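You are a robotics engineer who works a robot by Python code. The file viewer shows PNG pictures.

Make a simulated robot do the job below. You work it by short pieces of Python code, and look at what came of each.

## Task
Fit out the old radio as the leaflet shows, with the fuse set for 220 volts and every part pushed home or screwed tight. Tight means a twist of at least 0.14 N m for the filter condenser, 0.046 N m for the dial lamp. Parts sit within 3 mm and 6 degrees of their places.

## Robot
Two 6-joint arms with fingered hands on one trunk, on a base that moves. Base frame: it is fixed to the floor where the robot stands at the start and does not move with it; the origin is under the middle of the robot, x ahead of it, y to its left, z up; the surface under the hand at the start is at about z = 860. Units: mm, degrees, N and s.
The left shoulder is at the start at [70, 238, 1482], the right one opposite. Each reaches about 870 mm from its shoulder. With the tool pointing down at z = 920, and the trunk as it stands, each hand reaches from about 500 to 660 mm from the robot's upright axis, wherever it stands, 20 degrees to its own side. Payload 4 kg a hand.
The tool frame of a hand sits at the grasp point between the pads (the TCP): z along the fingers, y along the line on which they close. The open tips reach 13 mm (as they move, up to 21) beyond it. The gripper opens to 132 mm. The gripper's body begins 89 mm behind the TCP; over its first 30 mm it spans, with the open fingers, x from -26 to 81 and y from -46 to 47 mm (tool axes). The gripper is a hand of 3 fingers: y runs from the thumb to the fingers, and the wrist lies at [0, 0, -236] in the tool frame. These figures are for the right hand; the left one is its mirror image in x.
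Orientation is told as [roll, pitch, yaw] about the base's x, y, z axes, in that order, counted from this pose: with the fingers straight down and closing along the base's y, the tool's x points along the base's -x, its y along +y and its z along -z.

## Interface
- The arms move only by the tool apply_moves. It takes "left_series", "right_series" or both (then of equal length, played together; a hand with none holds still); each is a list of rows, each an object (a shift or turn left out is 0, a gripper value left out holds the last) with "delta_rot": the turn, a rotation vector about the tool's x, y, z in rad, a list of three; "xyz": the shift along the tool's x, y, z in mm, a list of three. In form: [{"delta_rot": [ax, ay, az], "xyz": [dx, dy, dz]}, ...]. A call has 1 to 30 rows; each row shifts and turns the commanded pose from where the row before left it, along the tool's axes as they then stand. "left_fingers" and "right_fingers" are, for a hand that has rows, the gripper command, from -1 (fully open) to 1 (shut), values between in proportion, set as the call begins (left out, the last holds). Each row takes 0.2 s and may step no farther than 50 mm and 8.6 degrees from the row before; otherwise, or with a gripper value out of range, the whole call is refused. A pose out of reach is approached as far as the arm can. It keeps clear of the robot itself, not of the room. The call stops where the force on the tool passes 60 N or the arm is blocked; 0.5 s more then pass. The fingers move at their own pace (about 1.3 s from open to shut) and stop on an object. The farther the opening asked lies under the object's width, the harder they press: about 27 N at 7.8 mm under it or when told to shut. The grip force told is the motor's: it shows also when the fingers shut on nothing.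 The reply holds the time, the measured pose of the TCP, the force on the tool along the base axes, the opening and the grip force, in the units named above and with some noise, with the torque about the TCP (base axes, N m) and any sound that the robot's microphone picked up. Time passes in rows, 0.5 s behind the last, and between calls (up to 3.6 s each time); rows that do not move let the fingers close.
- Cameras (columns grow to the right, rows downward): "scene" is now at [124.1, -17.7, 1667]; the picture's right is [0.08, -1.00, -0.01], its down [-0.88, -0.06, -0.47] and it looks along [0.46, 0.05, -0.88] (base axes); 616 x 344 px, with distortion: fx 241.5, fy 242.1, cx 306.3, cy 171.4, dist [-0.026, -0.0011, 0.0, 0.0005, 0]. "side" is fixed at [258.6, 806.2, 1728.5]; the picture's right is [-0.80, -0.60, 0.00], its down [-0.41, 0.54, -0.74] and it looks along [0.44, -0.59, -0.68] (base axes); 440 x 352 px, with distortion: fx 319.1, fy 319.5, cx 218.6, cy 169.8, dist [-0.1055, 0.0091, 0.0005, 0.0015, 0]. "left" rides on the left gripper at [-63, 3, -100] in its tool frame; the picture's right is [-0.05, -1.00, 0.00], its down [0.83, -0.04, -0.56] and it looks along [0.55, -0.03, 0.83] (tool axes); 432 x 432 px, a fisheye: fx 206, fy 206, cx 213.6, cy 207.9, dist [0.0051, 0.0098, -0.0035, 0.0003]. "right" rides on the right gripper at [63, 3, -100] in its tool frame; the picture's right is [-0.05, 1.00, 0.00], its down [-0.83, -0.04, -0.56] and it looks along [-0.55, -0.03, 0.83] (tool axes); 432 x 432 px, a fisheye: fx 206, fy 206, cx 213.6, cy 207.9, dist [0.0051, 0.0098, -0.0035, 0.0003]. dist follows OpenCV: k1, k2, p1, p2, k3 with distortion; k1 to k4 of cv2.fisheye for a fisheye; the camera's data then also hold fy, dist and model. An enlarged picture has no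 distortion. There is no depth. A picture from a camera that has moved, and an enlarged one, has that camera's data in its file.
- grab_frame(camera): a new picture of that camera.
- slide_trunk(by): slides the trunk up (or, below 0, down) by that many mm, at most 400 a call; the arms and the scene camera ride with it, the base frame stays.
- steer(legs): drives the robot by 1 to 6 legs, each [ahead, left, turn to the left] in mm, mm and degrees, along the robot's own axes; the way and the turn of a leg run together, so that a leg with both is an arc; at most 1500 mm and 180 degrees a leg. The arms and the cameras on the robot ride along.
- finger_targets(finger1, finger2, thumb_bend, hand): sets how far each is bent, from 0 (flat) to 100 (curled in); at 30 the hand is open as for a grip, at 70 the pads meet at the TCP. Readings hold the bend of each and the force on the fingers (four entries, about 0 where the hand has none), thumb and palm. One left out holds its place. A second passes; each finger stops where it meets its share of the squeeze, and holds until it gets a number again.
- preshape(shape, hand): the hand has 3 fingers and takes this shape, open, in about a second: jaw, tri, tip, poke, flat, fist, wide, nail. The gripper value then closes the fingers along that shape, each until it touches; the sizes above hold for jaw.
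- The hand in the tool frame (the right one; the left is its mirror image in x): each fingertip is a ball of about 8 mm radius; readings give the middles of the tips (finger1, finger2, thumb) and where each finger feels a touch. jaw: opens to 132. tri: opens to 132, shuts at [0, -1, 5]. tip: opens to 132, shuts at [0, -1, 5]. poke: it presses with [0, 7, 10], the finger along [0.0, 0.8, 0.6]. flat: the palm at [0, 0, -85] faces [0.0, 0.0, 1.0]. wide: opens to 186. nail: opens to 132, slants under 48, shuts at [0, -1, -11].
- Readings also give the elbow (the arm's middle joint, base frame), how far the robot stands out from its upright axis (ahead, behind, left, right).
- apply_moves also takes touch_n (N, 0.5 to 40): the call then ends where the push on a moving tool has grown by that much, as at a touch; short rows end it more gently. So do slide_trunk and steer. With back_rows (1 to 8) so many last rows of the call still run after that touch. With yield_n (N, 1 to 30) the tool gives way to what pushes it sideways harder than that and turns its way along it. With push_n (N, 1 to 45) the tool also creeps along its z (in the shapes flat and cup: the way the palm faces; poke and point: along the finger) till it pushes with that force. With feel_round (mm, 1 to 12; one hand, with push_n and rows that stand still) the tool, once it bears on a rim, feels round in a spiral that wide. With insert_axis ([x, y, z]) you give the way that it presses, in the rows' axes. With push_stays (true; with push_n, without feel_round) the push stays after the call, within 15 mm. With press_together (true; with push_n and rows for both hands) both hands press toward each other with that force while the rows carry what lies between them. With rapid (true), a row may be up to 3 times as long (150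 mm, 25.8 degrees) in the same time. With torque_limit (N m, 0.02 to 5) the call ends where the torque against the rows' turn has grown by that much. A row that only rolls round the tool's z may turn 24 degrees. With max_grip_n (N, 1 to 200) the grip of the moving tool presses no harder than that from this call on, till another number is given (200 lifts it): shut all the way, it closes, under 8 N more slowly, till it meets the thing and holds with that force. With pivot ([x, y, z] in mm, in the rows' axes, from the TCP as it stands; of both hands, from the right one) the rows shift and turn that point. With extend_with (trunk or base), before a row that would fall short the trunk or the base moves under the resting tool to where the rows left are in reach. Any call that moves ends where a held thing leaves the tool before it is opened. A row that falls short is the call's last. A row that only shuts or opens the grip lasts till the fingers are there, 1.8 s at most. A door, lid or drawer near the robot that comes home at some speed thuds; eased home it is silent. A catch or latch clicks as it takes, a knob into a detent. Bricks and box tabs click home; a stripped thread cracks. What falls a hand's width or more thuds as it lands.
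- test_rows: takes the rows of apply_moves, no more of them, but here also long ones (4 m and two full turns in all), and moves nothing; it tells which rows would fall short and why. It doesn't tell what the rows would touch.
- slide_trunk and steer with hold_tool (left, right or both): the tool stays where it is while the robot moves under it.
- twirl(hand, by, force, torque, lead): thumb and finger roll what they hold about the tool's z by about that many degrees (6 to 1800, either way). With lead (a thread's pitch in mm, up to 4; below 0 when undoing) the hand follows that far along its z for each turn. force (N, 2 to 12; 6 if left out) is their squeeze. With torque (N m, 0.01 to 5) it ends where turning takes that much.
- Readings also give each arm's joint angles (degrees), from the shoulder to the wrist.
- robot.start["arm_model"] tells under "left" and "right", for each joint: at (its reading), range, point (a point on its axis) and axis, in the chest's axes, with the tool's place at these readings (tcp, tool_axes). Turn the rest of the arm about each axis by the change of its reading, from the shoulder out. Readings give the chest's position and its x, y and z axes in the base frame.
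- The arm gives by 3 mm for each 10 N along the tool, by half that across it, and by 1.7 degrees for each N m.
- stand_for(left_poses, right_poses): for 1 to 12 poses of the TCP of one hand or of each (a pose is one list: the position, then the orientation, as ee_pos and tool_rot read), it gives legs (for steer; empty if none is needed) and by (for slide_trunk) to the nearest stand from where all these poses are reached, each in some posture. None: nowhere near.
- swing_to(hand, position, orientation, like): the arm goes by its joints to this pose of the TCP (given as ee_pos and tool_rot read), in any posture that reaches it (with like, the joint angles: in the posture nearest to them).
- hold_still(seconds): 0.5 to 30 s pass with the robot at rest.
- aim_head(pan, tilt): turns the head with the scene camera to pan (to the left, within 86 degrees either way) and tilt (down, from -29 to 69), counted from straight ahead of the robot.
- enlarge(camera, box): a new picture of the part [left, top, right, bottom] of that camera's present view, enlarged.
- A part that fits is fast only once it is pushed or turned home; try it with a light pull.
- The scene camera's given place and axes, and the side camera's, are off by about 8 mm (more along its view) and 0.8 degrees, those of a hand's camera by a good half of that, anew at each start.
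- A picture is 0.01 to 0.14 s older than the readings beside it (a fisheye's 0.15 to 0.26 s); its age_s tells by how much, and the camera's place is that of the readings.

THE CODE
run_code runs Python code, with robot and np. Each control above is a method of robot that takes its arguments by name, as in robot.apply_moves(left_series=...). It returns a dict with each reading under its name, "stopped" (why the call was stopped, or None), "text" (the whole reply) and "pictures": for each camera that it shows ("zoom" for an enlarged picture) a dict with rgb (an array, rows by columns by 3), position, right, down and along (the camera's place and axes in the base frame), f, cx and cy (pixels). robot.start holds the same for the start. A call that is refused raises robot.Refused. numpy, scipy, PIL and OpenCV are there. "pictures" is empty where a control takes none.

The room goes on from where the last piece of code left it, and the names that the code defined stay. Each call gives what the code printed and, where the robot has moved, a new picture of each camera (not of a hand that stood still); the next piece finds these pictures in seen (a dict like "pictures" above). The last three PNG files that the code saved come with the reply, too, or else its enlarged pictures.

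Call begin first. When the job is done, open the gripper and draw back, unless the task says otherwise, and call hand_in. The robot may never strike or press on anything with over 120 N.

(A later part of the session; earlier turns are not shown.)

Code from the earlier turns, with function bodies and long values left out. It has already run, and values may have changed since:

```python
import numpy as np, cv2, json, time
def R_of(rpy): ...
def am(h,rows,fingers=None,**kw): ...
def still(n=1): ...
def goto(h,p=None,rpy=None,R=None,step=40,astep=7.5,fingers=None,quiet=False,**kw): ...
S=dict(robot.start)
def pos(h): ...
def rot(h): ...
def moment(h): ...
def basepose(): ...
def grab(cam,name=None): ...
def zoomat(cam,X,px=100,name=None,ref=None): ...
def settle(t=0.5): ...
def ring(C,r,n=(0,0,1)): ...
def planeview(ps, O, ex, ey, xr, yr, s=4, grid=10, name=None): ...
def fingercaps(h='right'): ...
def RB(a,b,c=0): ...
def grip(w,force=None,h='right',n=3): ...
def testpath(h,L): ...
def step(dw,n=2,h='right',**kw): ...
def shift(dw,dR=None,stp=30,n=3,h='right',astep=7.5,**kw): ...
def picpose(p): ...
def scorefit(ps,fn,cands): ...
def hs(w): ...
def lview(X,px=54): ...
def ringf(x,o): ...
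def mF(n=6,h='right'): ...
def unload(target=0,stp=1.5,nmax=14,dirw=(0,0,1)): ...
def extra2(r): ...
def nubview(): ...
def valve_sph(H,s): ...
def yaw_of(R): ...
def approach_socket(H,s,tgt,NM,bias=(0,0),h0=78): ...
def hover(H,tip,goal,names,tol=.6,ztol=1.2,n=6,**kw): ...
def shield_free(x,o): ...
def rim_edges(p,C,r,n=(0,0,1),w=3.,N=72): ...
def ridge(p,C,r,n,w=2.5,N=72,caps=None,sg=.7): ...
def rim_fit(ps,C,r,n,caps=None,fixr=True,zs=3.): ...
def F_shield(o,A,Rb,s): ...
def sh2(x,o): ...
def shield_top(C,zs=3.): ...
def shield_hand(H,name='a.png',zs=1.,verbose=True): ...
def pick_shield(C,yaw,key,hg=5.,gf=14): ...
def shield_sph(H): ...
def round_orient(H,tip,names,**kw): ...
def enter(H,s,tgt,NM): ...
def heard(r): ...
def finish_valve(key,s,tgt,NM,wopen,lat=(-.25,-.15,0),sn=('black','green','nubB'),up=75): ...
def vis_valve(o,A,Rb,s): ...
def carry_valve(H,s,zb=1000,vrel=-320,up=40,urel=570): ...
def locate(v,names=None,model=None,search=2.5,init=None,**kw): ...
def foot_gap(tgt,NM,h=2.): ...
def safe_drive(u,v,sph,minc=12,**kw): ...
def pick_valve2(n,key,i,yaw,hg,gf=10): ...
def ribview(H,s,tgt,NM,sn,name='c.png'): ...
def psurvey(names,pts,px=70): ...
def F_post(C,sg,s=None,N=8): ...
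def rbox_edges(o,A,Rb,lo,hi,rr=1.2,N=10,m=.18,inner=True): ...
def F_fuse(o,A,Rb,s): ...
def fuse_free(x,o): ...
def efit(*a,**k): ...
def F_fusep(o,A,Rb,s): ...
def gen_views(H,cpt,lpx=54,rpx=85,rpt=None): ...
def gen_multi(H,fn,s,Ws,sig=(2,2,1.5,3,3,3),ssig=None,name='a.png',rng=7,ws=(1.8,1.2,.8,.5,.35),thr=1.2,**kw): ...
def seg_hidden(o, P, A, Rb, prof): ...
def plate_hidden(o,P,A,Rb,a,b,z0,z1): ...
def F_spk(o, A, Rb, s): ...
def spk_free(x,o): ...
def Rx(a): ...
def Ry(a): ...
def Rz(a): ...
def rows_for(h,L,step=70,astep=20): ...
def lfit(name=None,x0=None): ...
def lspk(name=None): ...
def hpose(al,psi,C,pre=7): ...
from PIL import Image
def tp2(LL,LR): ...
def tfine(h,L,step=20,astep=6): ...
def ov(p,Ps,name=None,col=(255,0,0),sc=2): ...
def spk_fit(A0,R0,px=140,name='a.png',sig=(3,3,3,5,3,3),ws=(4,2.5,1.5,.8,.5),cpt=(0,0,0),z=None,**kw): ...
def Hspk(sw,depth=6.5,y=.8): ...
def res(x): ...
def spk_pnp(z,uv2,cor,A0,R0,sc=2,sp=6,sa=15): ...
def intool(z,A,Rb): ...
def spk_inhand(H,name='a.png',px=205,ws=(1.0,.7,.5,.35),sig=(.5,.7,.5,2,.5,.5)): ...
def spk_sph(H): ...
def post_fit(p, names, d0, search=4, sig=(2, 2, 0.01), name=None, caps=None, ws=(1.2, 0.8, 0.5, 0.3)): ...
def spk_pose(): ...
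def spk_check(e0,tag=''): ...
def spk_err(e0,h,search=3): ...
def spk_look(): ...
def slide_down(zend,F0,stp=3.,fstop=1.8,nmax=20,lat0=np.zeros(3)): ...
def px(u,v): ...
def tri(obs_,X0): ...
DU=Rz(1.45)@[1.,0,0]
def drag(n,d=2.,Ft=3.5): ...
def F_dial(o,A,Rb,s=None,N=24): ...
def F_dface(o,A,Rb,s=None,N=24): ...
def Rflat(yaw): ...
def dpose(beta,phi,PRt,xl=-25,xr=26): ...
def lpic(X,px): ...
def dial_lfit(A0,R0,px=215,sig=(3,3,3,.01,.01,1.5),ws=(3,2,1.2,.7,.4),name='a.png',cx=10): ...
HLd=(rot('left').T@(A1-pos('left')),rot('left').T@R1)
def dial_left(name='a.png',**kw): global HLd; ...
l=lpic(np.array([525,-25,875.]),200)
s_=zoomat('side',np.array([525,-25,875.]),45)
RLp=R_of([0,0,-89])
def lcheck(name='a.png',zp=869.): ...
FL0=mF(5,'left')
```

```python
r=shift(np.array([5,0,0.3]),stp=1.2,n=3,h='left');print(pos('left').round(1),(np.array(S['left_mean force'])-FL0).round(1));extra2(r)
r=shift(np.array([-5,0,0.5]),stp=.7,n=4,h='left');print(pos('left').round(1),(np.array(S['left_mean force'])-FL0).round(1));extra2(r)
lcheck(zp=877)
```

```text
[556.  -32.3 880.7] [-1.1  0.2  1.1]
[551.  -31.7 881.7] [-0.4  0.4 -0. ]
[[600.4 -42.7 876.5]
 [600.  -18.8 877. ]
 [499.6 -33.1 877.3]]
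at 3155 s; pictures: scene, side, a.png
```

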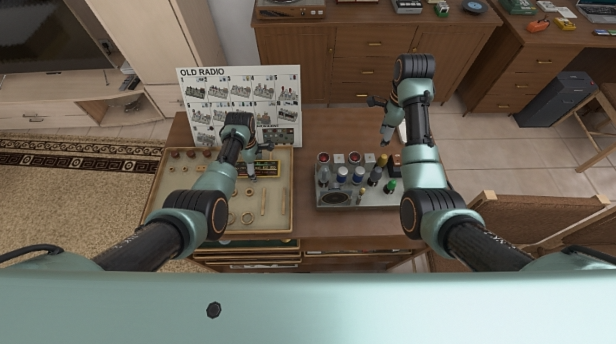

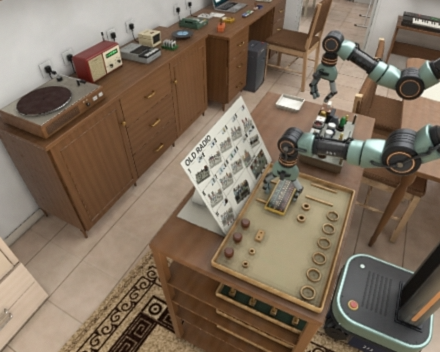

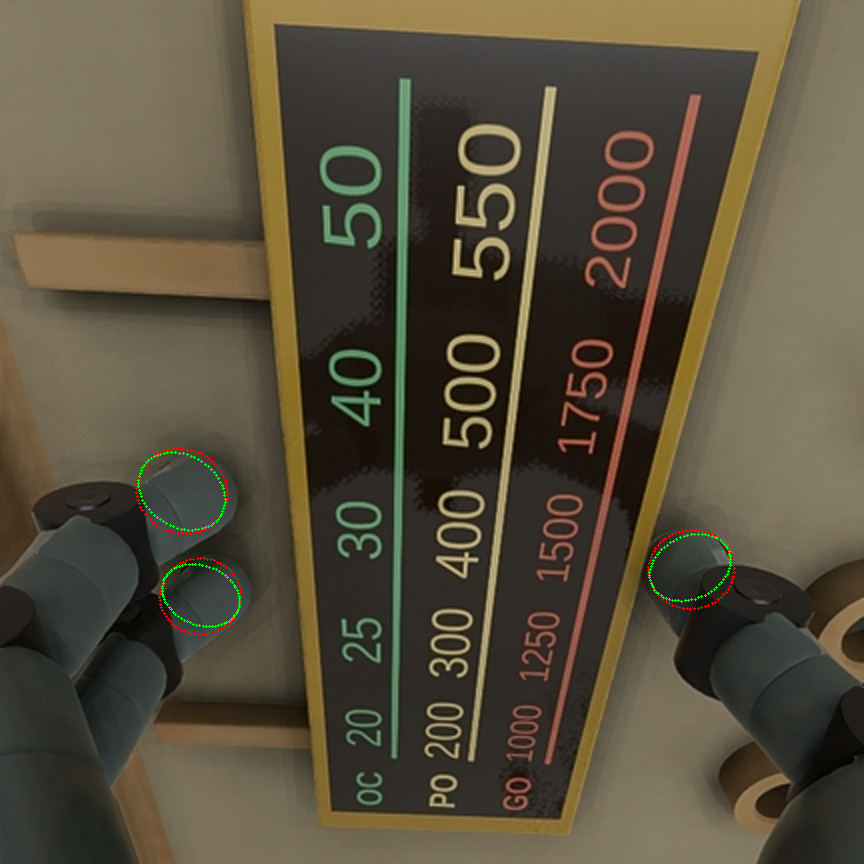

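```python
r=shift(np.array([0,0,-1.]),stp=1,n=3,h='left')
r=shift(np.array([16,0,0.]),stp=1.5,n=4,h='left');print(pos('left').round(1),(np.array(S['left_mean force'])-FL0).round(1));extra2(r)
r=shift(np.array([-5,0,0.5]),stp=1.5,n=5,h='left')
def dial_lsearch(A0,yaw0,name='a.png',px=235):
    l=lpic(A0+[0,-10,0],px);caps=fingercaps('left')
    cands=[np.array([i,j,k]) for i in np.arange(-8,8.1,1.5) for j in np.arange(-8,8.1,1.5) for k in np.arange(-3,3.1,1.)]
    c=scorefit([l],lambda c,o:F_dface(o,A0+[c[0],c[1],0],Rflat(yaw0+c[2]),N=10),cands);print(c)
    return dial_lfit(A0+[c[0],c[1],0],Rflat(yaw0+c[2]),px=px,sig=(2,2,2,.01,.01,1),ws=(2,1.2,.7,.4),name=name)
A1,R1=dial_lsearch(np.array([559.,-30,877]),1)
```

```text
[566.9 -30.9 879.1] [-0.4  0.   0.4]
[ 2.5 -2.   0. ]
efit [-0.04  0.36  0.88 -0.    0.01  0.19]
dial [561.5 -31.6 877.9] in left tool [ 0.1 -1.2  1.8] [[-57.3   0.3  -0.2]
 [ -0.3 -57.3  -0.4]
 [ -0.2  -0.4  57.3]]
at 3161 s; pictures: scene, left, side, a.png
```

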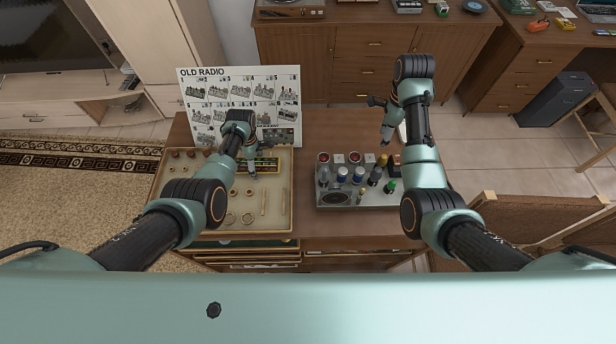

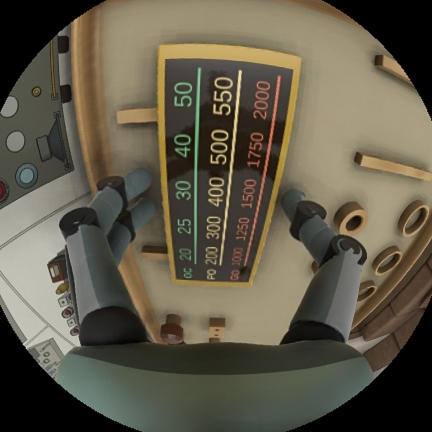

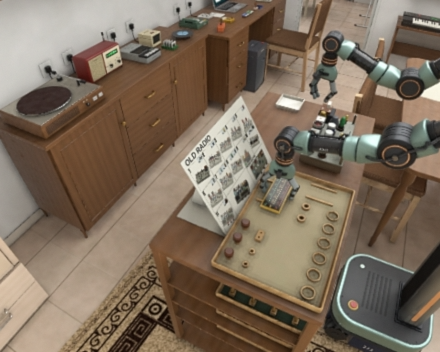

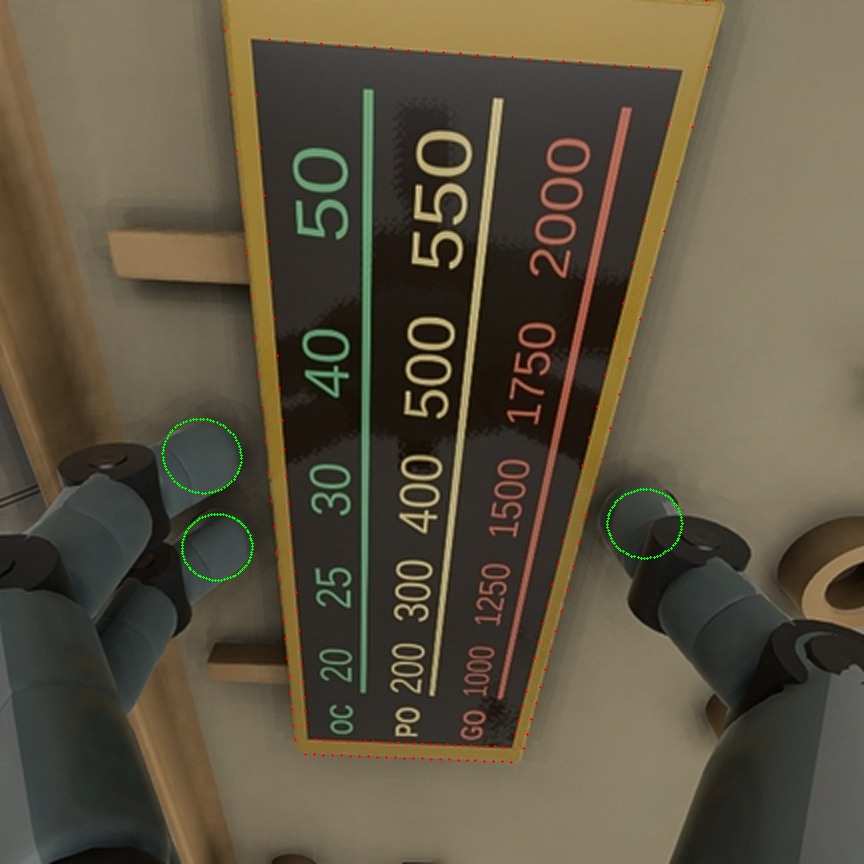

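```python
shift(np.array([0,10,0.]),stp=2,n=5,h='left');FL0=mF(6,'left')
r=grip(None,5,h='left',n=16);print(S['left_width'],S['left_finger forces'],S['left_fingertips'],mF(4,'left')-FL0);extra2(r)
r=grip(None,24,h='left',n=12);print(S['left_width'],S['left_finger forces'],S['left_fingertips'],mF(4,'left')-FL0);extra2(r)
def dial_left(name='a.png',H0=None):
    global HLd
    H0=HLd if H0 is None else H0
    P,R=pos('left'),rot('left');A0,R0=P+R@H0[0],R@H0[1];l=lpic(A0+R0@[10,0,0],245);piv=H0[1].T@(np.array([0,0,4.5])-H0[0])
    def pose(x):
        Rb=R0@RB(*x[3:6]);return A0+R0@piv-Rb@piv+R0@x[:3],Rb
    cands=[np.array([0,j,k,0,t,y]) for j in(-1.5,0,1.5) for k in(-1.5,0,1.5,3) for t in np.arange(-7,7.1,1) for y in(-1.5,0,1.5)]
    c=scorefit([l],lambda c,o:F_dface(o,*pose(c),N=12),cands)
    x=c+efit([l],lambda x,o:F_dface(o,*pose(x+c)),[0]*6,[2,2,2,3,3,1.5],ws=(2.5,1.5,.8,.4),caps=fingercaps('left'),thr=1.2,verbose=False)
    A,Rb=pose(x);HLd=(R.T@(A-P),R.T@Rb);ov(l,[F_dface(l['position'],A,Rb)[0]],name)
    zz=lambda xx,yy:(HLd[0]+HLd[1]@(HLd[1].T@(np.array([xx,yy,4.5])-HLd[0])*[1,1,0]))[2]+1.65
    print('in left tool',HLd[0].round(1),'x axis',(HLd[1][:,0]*57.3).round(1),'y axis',(HLd[1][:,1]*57.3).round(1),'mid-plane z at tips',np.round([zz(-12,35),zz(12,35),zz(0,-35)],1),'tips z',[f[2] for f in S['left_fingertips']])
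HLd=(rot('left').T@(A1-pos('left')),rot('left').T@R1);dial_left('b.png')
r=shift(np.array([0,0,4.5]),stp=1,n=8,h='left');extra2(r);print(mF(10,'left')-FL0,moment('left'),S['left_width']);dial_left('a.png')
```

```text
67.7 [2.4, 2.6, 0.0, 0.0, 5.0, 0.0] [[-12.0, 38.4, 4.6], [12.5, 38.0, 5.8], [-0.2, -47.6, 4.2]] [-0.2  -0.21  0.36]
21.5 [0.3, 1.0, 0.0, 0.1, 8.8, 0.0] [[-11.2, 13.5, 3.7], [11.1, 12.7, 3.8], [-0.2, -19.3, 1.8]] [-1.41  0.17 10.4 ]
in left tool [-10.8  -3.9   7.7] x axis [-56.9  -1.4  -6.4] y axis [  1.2 -57.3   1.1] mid-plane z at tips [ 8.6 11.2 11. ] tips z [3.7, 3.8, 1.8]
[-0.15  0.3   3.63] [-0.03  0.08 -0.04] 16.6
in left tool [-10.3  -3.4  11.6] x axis [-56.9  -4.   -5.6] y axis [  4.1 -57.1  -1.5] mid-plane z at tips [14.2 16.5 13.1] tips z [4.1, 5.1, 3.0]
at 3178 s; pictures: scene, left, side, b.png, a.png
```

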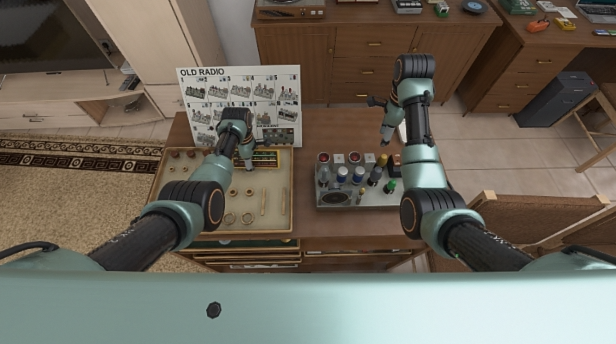

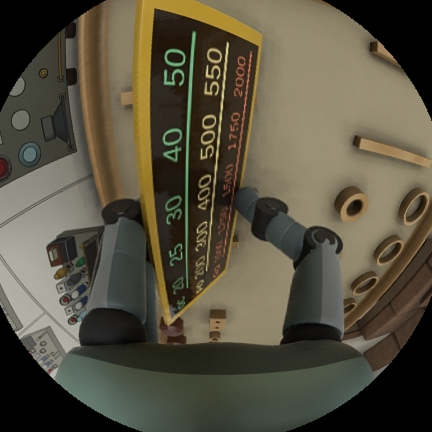

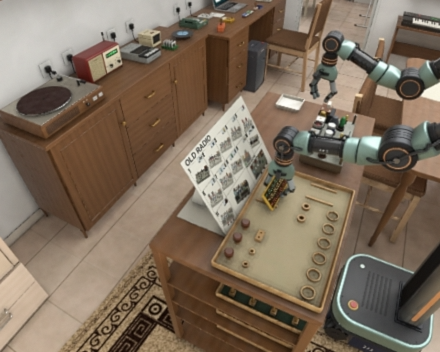

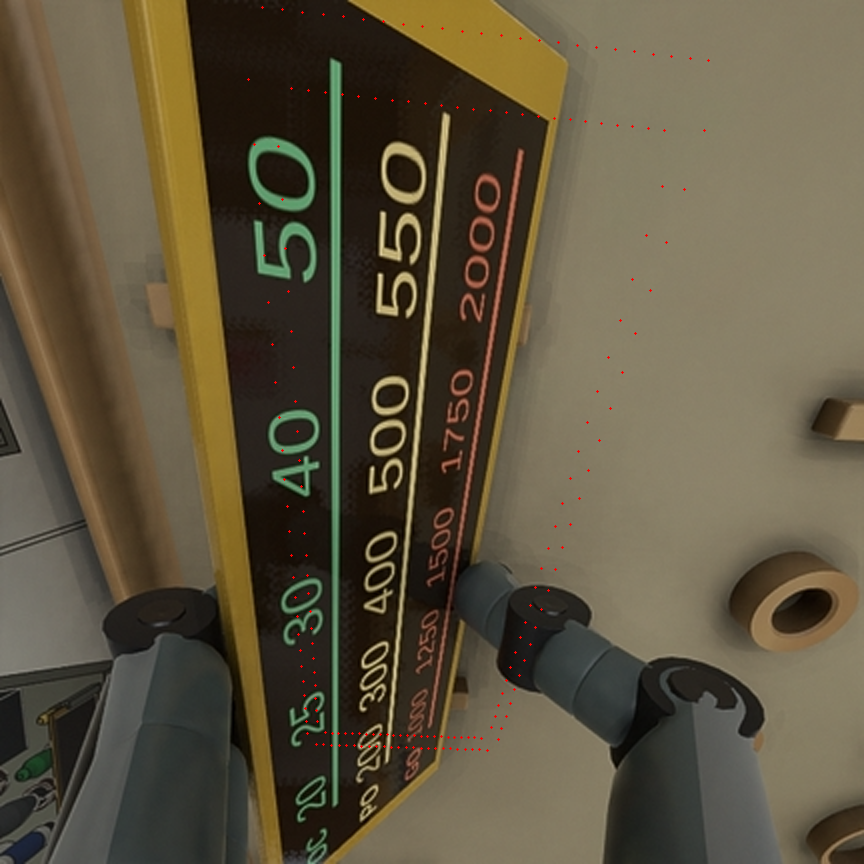

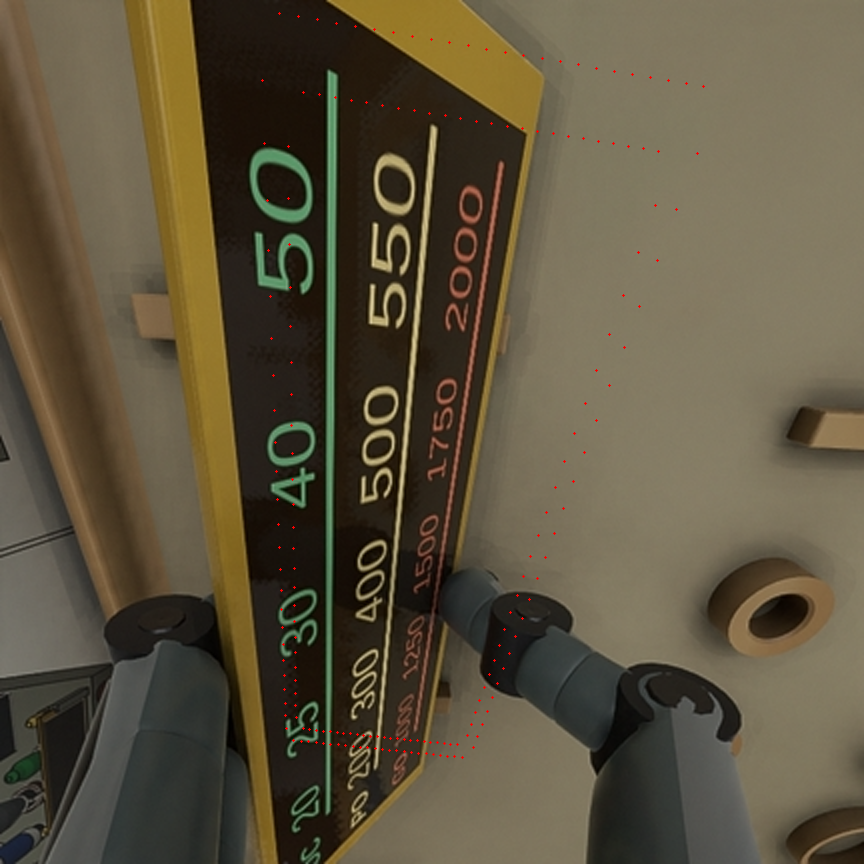

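```python
ims=[]
for k,w in enumerate((24,32,40,48,55,62,68,74,82)):
    r=grip(w,8,h='left',n=4);F=np.array(S['left_mean force'])-FL0;extra2(r)
    if F[2]<.8 and pos('left')[2]>880.8: shift(np.array([0,0,-1.5]),stp=1,n=3,h='left')
    print(w,S['left_width'],pos('left').round(1),F.round(1),S['left_finger forces'][:5],S['left_fingertips'])
    ims.append(grab('left')['rgb'][:340,60:380])
Image.fromarray(np.vstack([np.hstack(ims[:5]),np.hstack(ims[5:]+[ims[-1]*0])])).save('a.png')
```

```text
24 24.3 [562.1 -21.6 885. ] [0.4 0.  1.9] [0.0, 0.7, 0.0, 0.0, 0.6] [[-11.5, 14.3, 3.7], [12.5, 13.8, 3.9], [-0.3, -23.1, 2.8]]
32 28.9 [562.6 -21.3 884.3] [-0.3 -0.1  0.5] [0.0, 0.3, 0.0, 0.0, 3.0] [[-12.0, 18.0, 4.4], [12.0, 19.5, 5.2], [0.3, -24.7, 4.2]]
40 35.1 [561.3 -20.2 884. ] [-0.2 -0.2  1.1] [0.1, 0.9, 0.0, 0.1, 2.3] [[-11.6, 23.9, 5.1], [12.3, 24.1, 4.0], [0.1, -25.9, 3.9]]
48 44.3 [562.4 -21.  884. ] [-0.5  0.1  1.4] [0.8, 1.2, 0.0, 0.0, 3.7] [[-12.3, 27.4, 4.4], [11.9, 30.5, 3.7], [1.1, -29.5, 2.8]]
55 55.7 [560.8 -20.6 882.7] [-0.5  0.4  2.4] [0.1, 0.0, 0.0, 0.0, 2.1] [[-12.0, 34.1, 4.4], [12.1, 35.4, 5.2], [0.1, -37.7, 4.0]]
62 62.6 [561.1 -20.5 882.4] [-0.4 -0.1  1.2] [0.1, 0.0, 0.1, 0.0, 0.9] [[-12.6, 39.1, 4.6], [13.0, 38.2, 5.3], [0.2, -40.5, 4.3]]
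68 68.6 [561.2 -20.5 882.3] [-0.2  0.   0.8] [0.0, 0.0, 0.0, 0.0, 0.6] [[-11.6, 42.3, 5.0], [12.3, 41.2, 4.7], [0.4, -44.0, 4.3]]
74 73.7 [563.2 -20.9 882.8] [-0.  -0.   0.4] [0.0, 0.1, 0.0, 0.0, 1.6] [[-11.5, 45.0, 5.3], [12.1, 45.0, 4.7], [-0.3, -47.3, 4.2]]
82 81.9 [563.3 -21.  882.4] [-0.3  0.2  1.2] [0.0, 0.0, 0.0, 0.1, 0.7] [[-12.4, 49.1, 4.9], [11.9, 49.1, 4.5], [-0.3, -51.2, 3.6]]
at 3195 s; pictures: scene, left, side, a.png
```

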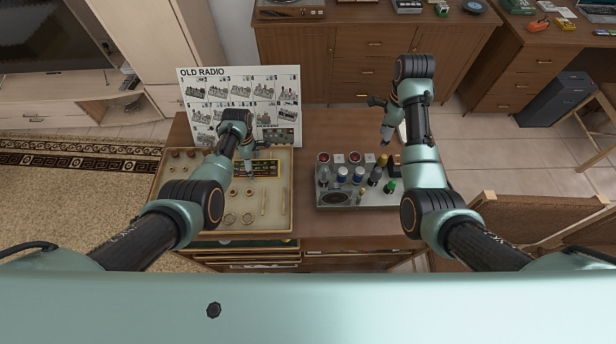

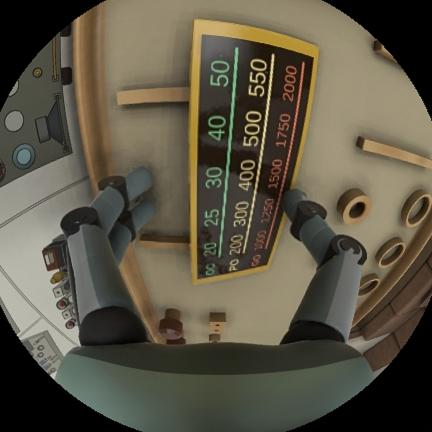

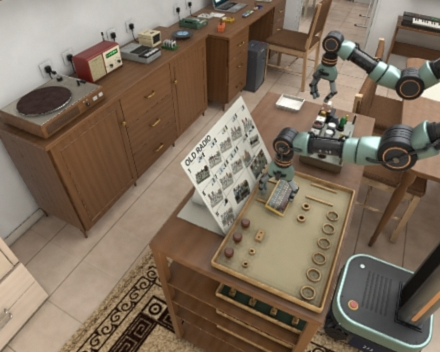

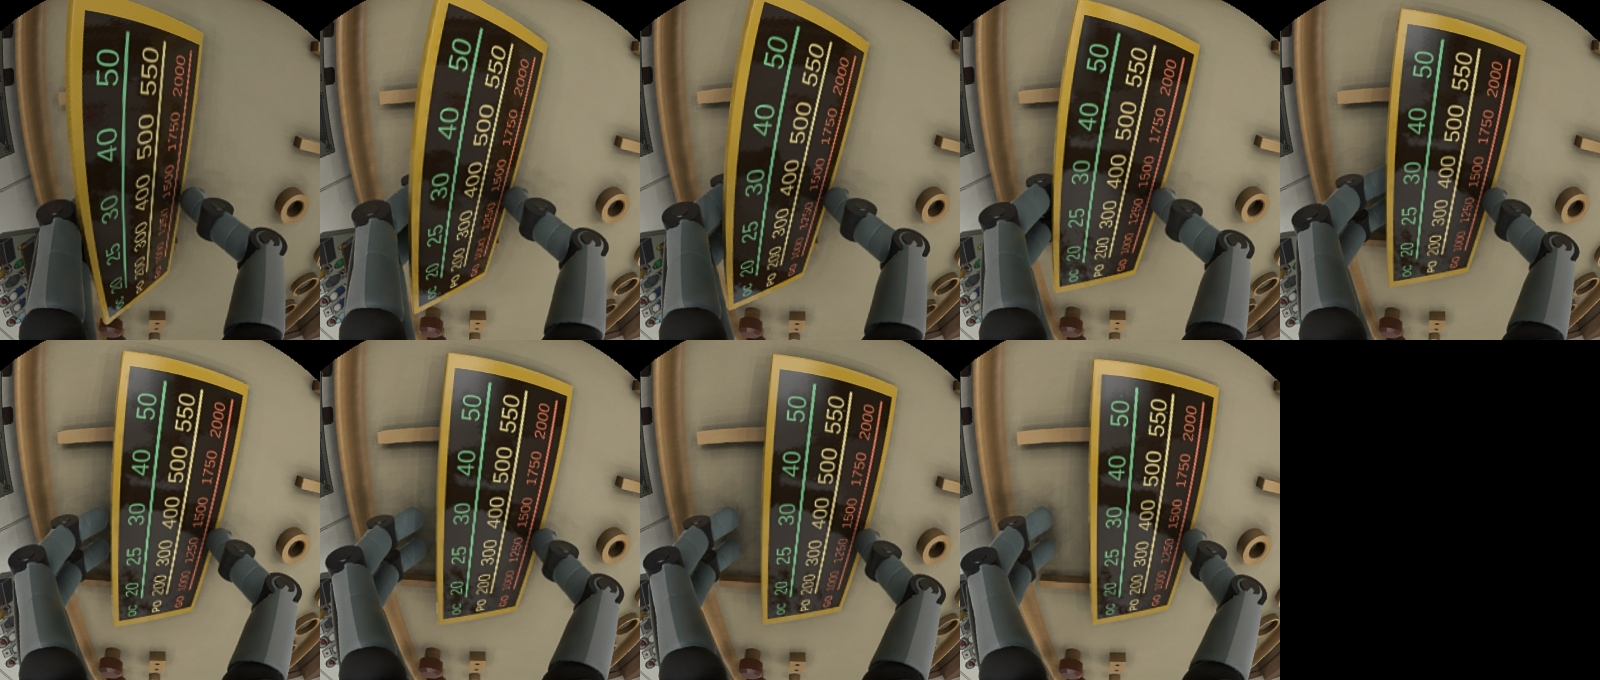

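```python
r=shift(np.array([-3,0,16.]),stp=1,n=4,h='left');extra2(r)
r=shift(np.array([0,0,40.]),stp=8,n=4,h='left');extra2(r)
l=lpic(np.array([545,-28,875.]),200);ov(l,[],'a.png')
planeview([l],np.array([0,0,877.]),np.array([0,-1.,0]),np.array([-1.,0,0]),(-90,140),(-660,-440),s=4,name='b.png');
```

```text
at 3201 s; pictures: scene, left, side, a.png, b.png
```

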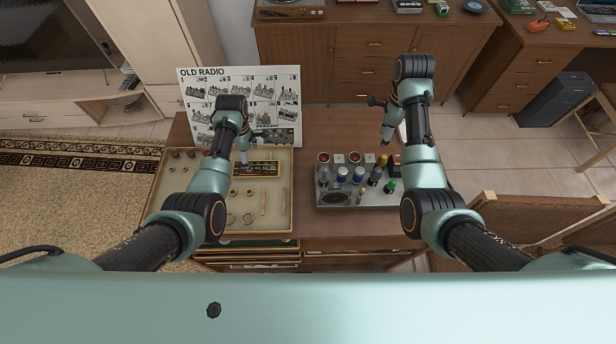

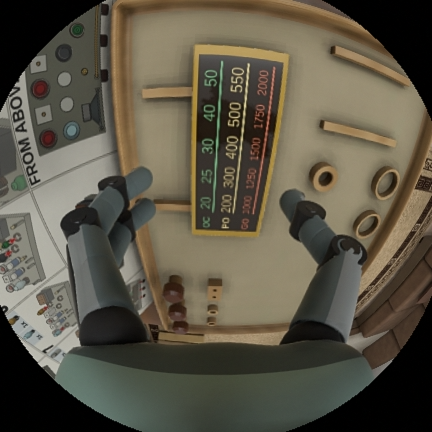

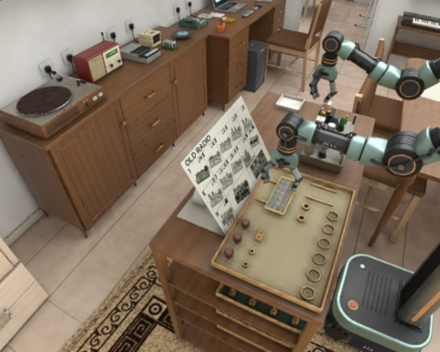

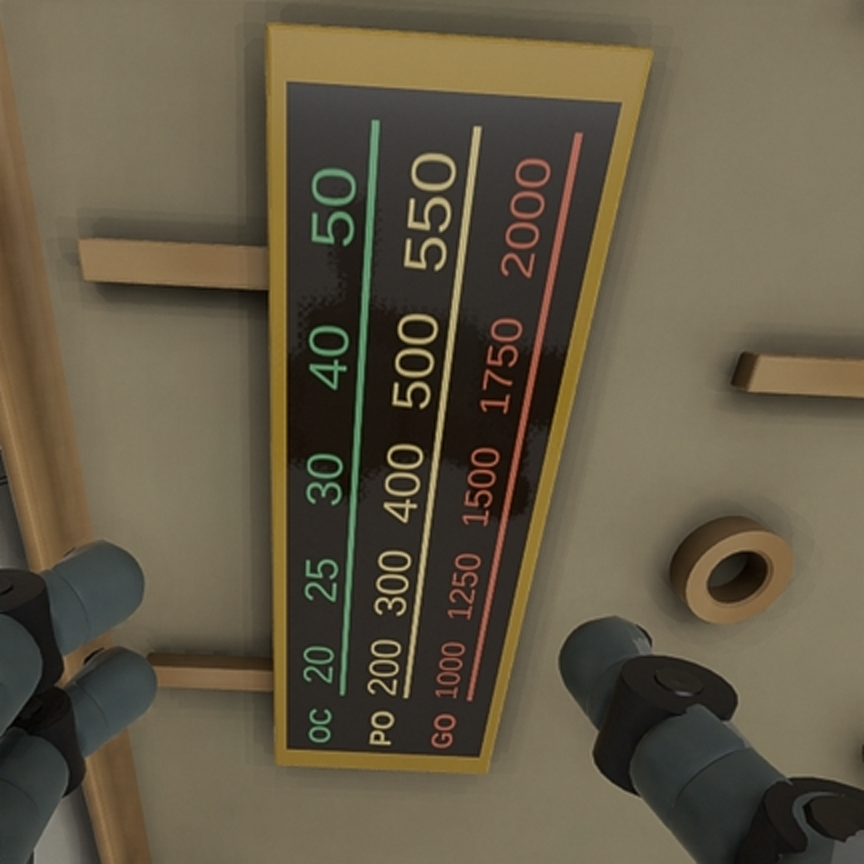

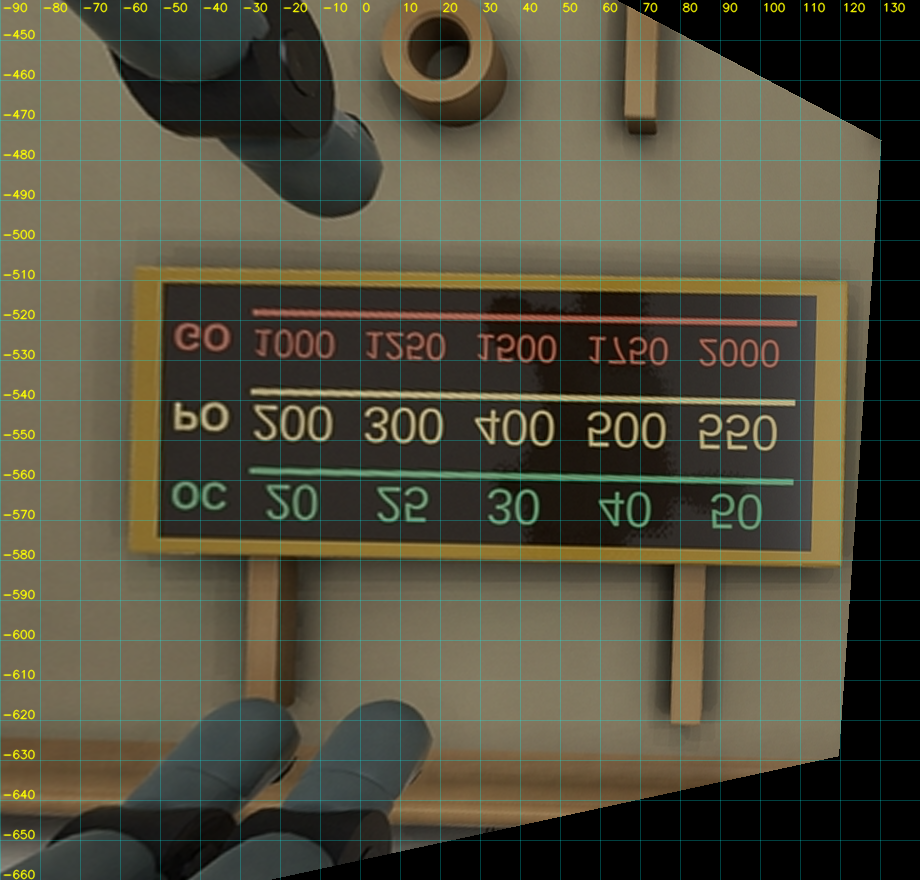

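```python
b=basepose();B=np.array([b[0],b[1],0.])
RLo=Rz(15)@Rx(-70)@R_of([0,0,-90])
L=[(B+[560,215,1000],R_of([0,0,-90])),(B+[555,90,990],RLo)]
t_=testpath('left',L);print(t_);assert 'every' in t_
goto('left',L[0][0],R=L[0][1]);grip(120,None,h='left',n=3)
safe_drive(-28,190,hs(30),minc=20)
b=basepose();B=np.array([b[0],b[1],0.])
goto('left',B+[555,90,990],R=RLo)
grip(84,None,n=3)
Rd=R_of([0,0,-88.9]);L=[(np.array([556,-32,930.]),Rd),(np.array([556,-32,877.]),Rd),(np.array([510,-32,877.]),Rd),(np.array([510,-32,990.]),Rd)];print(testpath('right',L))
goto('right',L[0][0],R=Rd);settle(.6)
def dial_rsearch(A0,yaw0,name='a.png',px=225):
    z=zoomat('right',A0+[0,8,0],px)
    cands=[np.array([i,j,k]) for i in np.arange(-6,6.1,1.5) for j in np.arange(-6,6.1,1.5) for k in np.arange(-2,2.1,1.)]
    c=scorefit([z],lambda c,o:F_dface(o,A0+[c[0],c[1],0],Rflat(yaw0+c[2]),N=10),cands);A0=A0+[c[0],c[1],0];yaw0+=c[2]
    x=efit([z],lambda x,o:F_dface(o,A0+x[:3],Rflat(yaw0+x[3])),[0]*4,[2,2,2,1],ws=(2,1.2,.7,.4),caps=fingercaps(),thr=1.2)
    ov(z,[F_dface(z['position'],A0+x[:3],Rflat(yaw0+x[3]))[0]],name);return A0+x[:3],yaw0+x[3],z
Ad,yd,z=dial_rsearch(np.array([544.,-32,877]),1.1);print(Ad,yd,picpose(z)[0],pos('right'))
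ov(lview(Ad+[0,30,20],90),[],'b.png');
```

```text
every row is in reach
left t 3201.7 pos [530.8   1.9 999.5] rot [ -0.2   0.  -90. ] F [-0.5 -0.3  0.3] M [0.   0.01 0.  ] w 81.7 g 0.0 stop None
drive clear [('vn_blue', 53.3), ('sh_red2', 59.1), ('sh_red1', 59.1)]
base [-22.69 198.45  -0.3 ]
left t 3212.0 pos [533.2 290.  989.4] rot [ -0.1 -70.1 -74.9] F [-0.1  0.1  0.4] M [ 0.01  0.02 -0.01] w 119.7 g 0.0 stop None
every row is in reach
right t 3214.7 pos [554.2 -30.7 928.3] rot [  0.    0.2 -88.9] F [-0.1  0.3 -0.9] M [ 0.03  0.01 -0.01] w 83.2 g 0.0 stop None
efit [0.67 0.6  0.34 0.07]
[546.17 -29.9  877.34] 1.1737888686142943 [554.64 -30.01 929.57] [554.01 -31.1  928.7 ]
at 3215 s; pictures: scene, right, left, side, a.png, b.png
```

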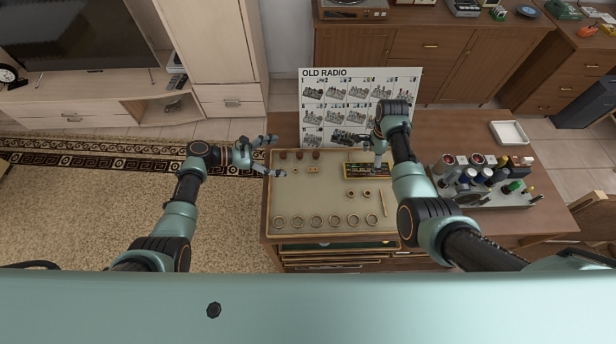

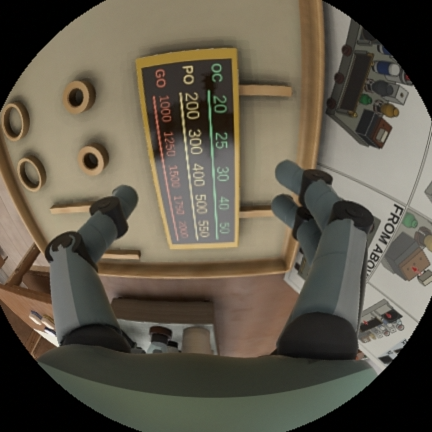

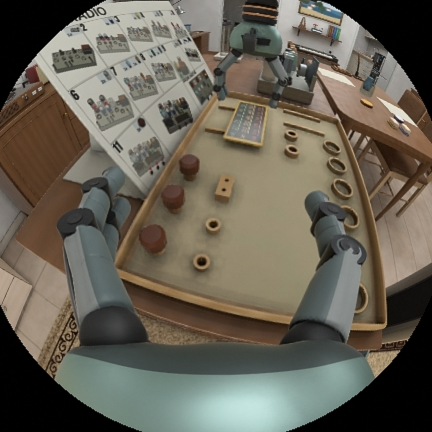

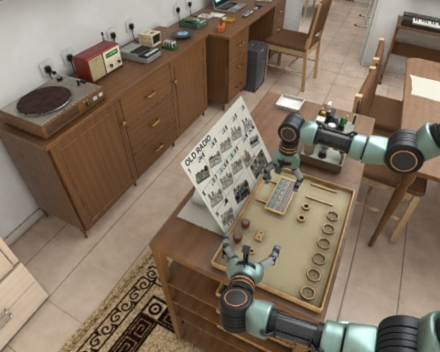

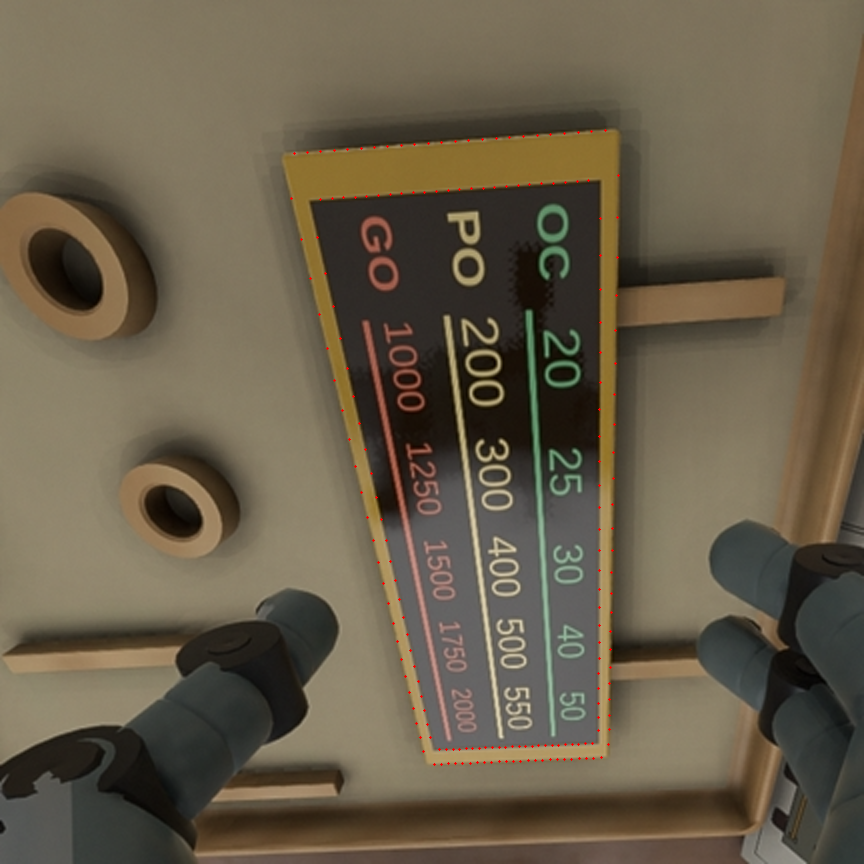

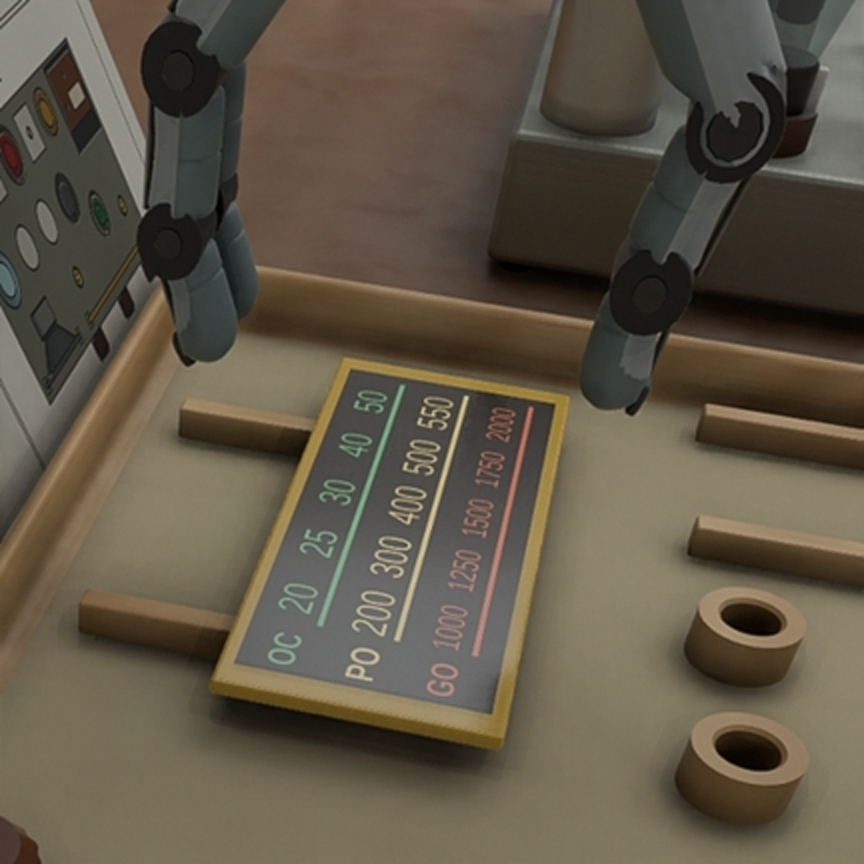

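```python
P=picpose(z)[0];ft=np.array(S['right_fingertips']);print(ft)
shift(np.array([555.6-P[0],-29.9-P[1],893-P[2]]),stp=6,n=5);F0=mF(5)
for i in range(14):
    r=step(np.array([0,0,-1.3]),n=3);F=np.array(S['right_mean force'])-F0;print(pos('right').round(1),F.round(1),S['right_finger forces'][:5]);extra2(r)
    if F[2]>1.0 or pos('right')[2]<880.6: break
def dlook(name='a.png'):
    l=lview(np.array([535,0,900.]),62);r_=grab('right');im=np.hstack([ov(l,[]),ov(r_,[])]);Image.fromarray(im).save(name)
dlook()
```

```text
[[ 12.   50.4   5.9]
 [-11.6  50.5   4.5]
 [  0.2 -50.9   4.4]]
[554.7 -31.6 893.1] [ 0.1  0.2 -0. ] [0.1, 0.0, 0.0, 0.0, 0.0]
[556.8 -30.5 890.3] [0.2 0.3 0.3] [0.1, 0.0, 0.0, 0.1, 0.1]
[555.1 -32.  890. ] [ 0.4  0.4 -0. ] [0.0, 0.0, 0.1, 0.0, 0.0]
[555.6 -31.1 888.5] [0.  0.2 0.2] [0.0, 0.0, 0.0, 0.0, 0.2]
[556.2 -31.8 886.8] [-0.1  0.   0.7] [0.0, 0.0, 0.0, 0.0, 0.1]
[556.9 -32.  885.5] [0.2 0.1 0.1] [0.1, 0.0, 0.0, 0.0, 0.1]
[557.  -31.9 884. ] [0.4 0.2 0.2] [0.0, 0.0, 0.0, 0.1, 0.1]
[556.5 -31.8 882.1] [0.3 0.4 0.1] [0.1, 0.1, 0.0, 0.0, 0.1]
[555.6 -31.2 880.6] [-0.3 -0.   0.2] [0.0, 0.1, 0.0, 0.0, 0.1]
[555.9 -31.6 881.1] [0.1 0.  0.2] [0.1, 0.0, 0.1, 0.0, 0.1]
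[555.6 -29.9 878.7] [-0.   0.2  1. ] [0.1, 0.0, 0.0, 0.0, 0.5]
at 3229 s; pictures: scene, right, side, a.png
```

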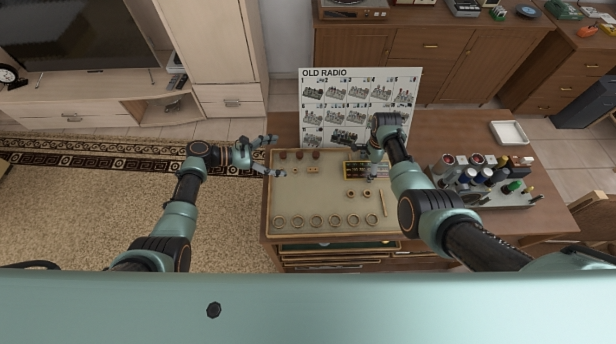

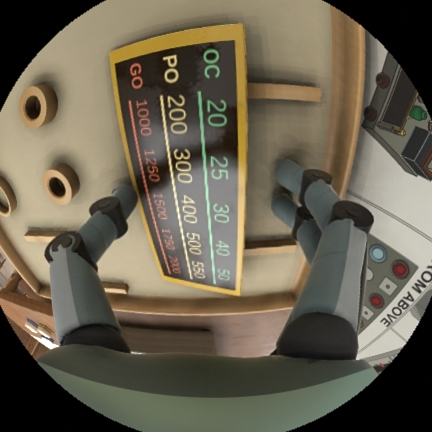

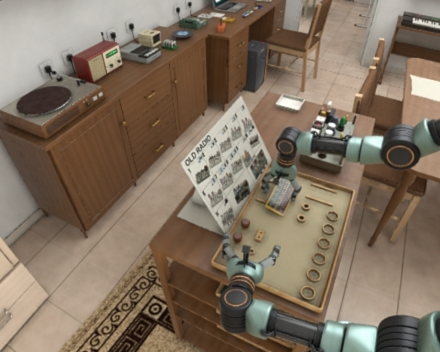

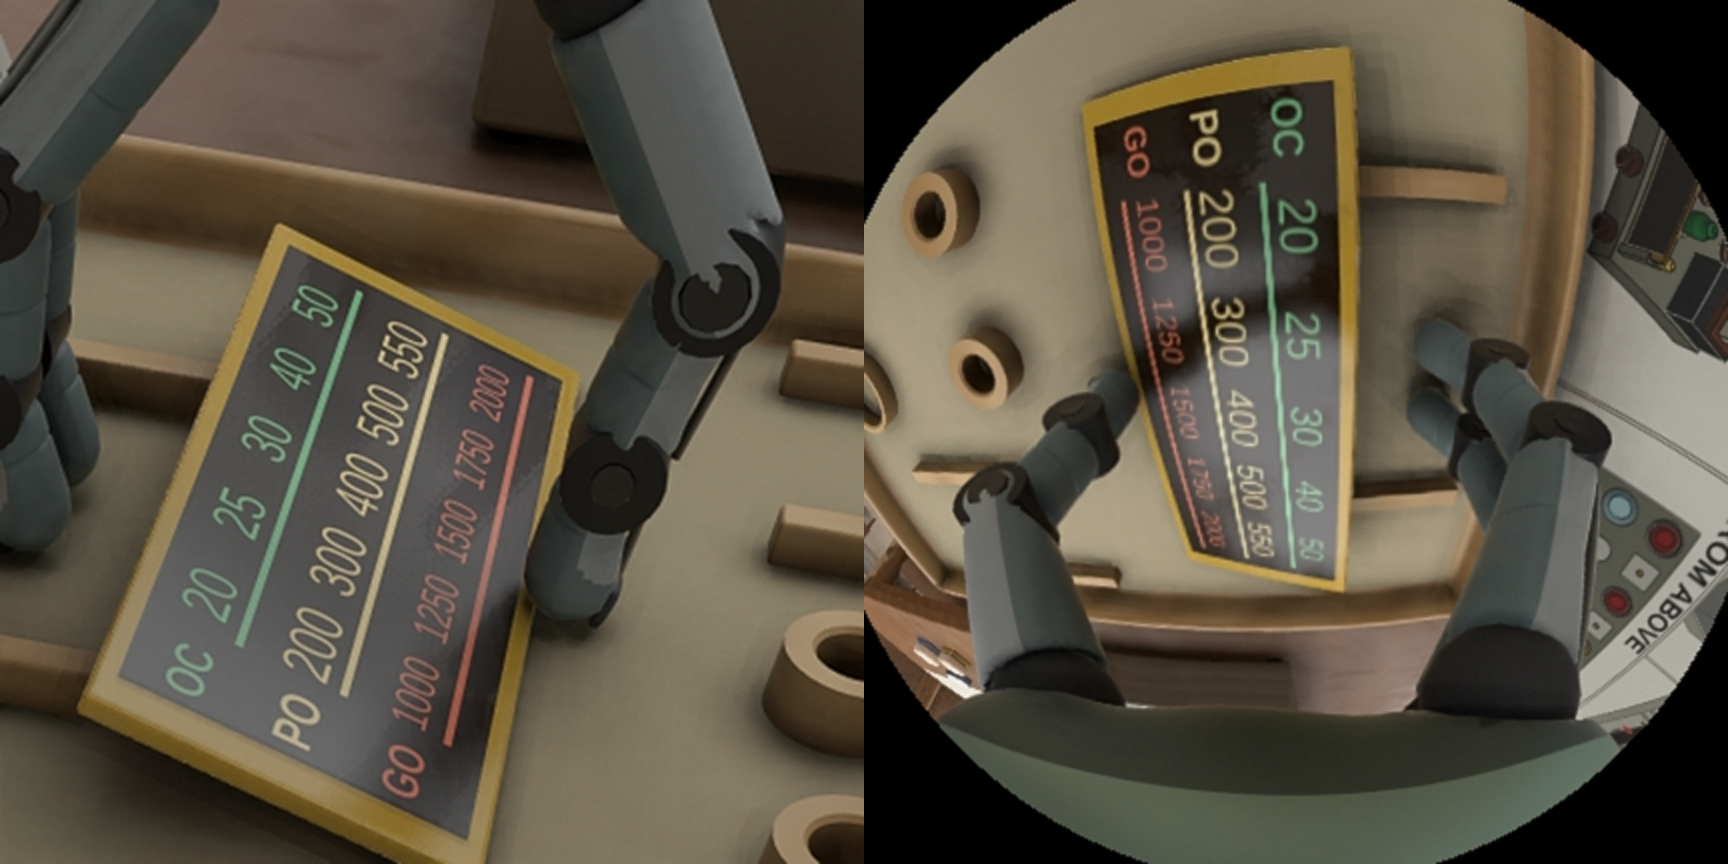

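```python
def fin_cmd(w): return float(np.clip(1-2*w/132.,-1,1))
def close_step(w,dw,force=8,n=5):
    rows=[{'xyz':(rot('right').T@np.array(dw,float)).tolist()}]+still(n)
    r=am('right',rows,fingers=fin_cmd(w),max_grip_n=force);F=np.array(S['right_mean force'])-F0;extra2(r)
    print(w,S['right_width'],pos('right').round(1),F.round(1),S['right_finger forces'][:5],[f[1] for f in S['right_fingertips']]);return F
ims=[]
for w,du,dz in ((76,0,.5),(69,0,0),(62,-2,0),(55,-3.5,0),(48,-3.5,.3)):
    F=close_step(w,DU*du+[0,0,dz]);ims.append(lview(np.array([540,0,905.]),70)['rgb'])
    if np.linalg.norm(F)>6: break
Image.fromarray(np.hstack(ims)).save('b.png');dlook()
```

```text
76 76.3 [555.6 -29.9 878.6] [-0.1  0.   0.9] [0.1, 0.4, 0.0, 0.0, 0.4] [46.4, 45.8, -47.9]
69 68.7 [555.7 -29.9 878.6] [-0.3  0.   0.8] [0.1, 0.2, 0.1, 0.0, 0.3] [42.3, 41.8, -43.5]
62 62.1 [553.3 -31.4 880.6] [-0.1  0.2  0.6] [0.0, 0.0, 0.0, 0.1, 0.4] [38.0, 38.5, -41.1]
55 55.6 [550.3 -31.6 879.7] [-0.2  0.   0.9] [0.1, 0.1, 0.0, 0.0, 0.9] [34.9, 34.8, -36.7]
48 42.8 [547.8 -31.  880.8] [ 0.1 -0.2  1.8] [0.7, 0.6, 0.1, 0.1, 2.6] [30.4, 30.2, -30.1]
at 3237 s; pictures: scene, right, side, a.png
```

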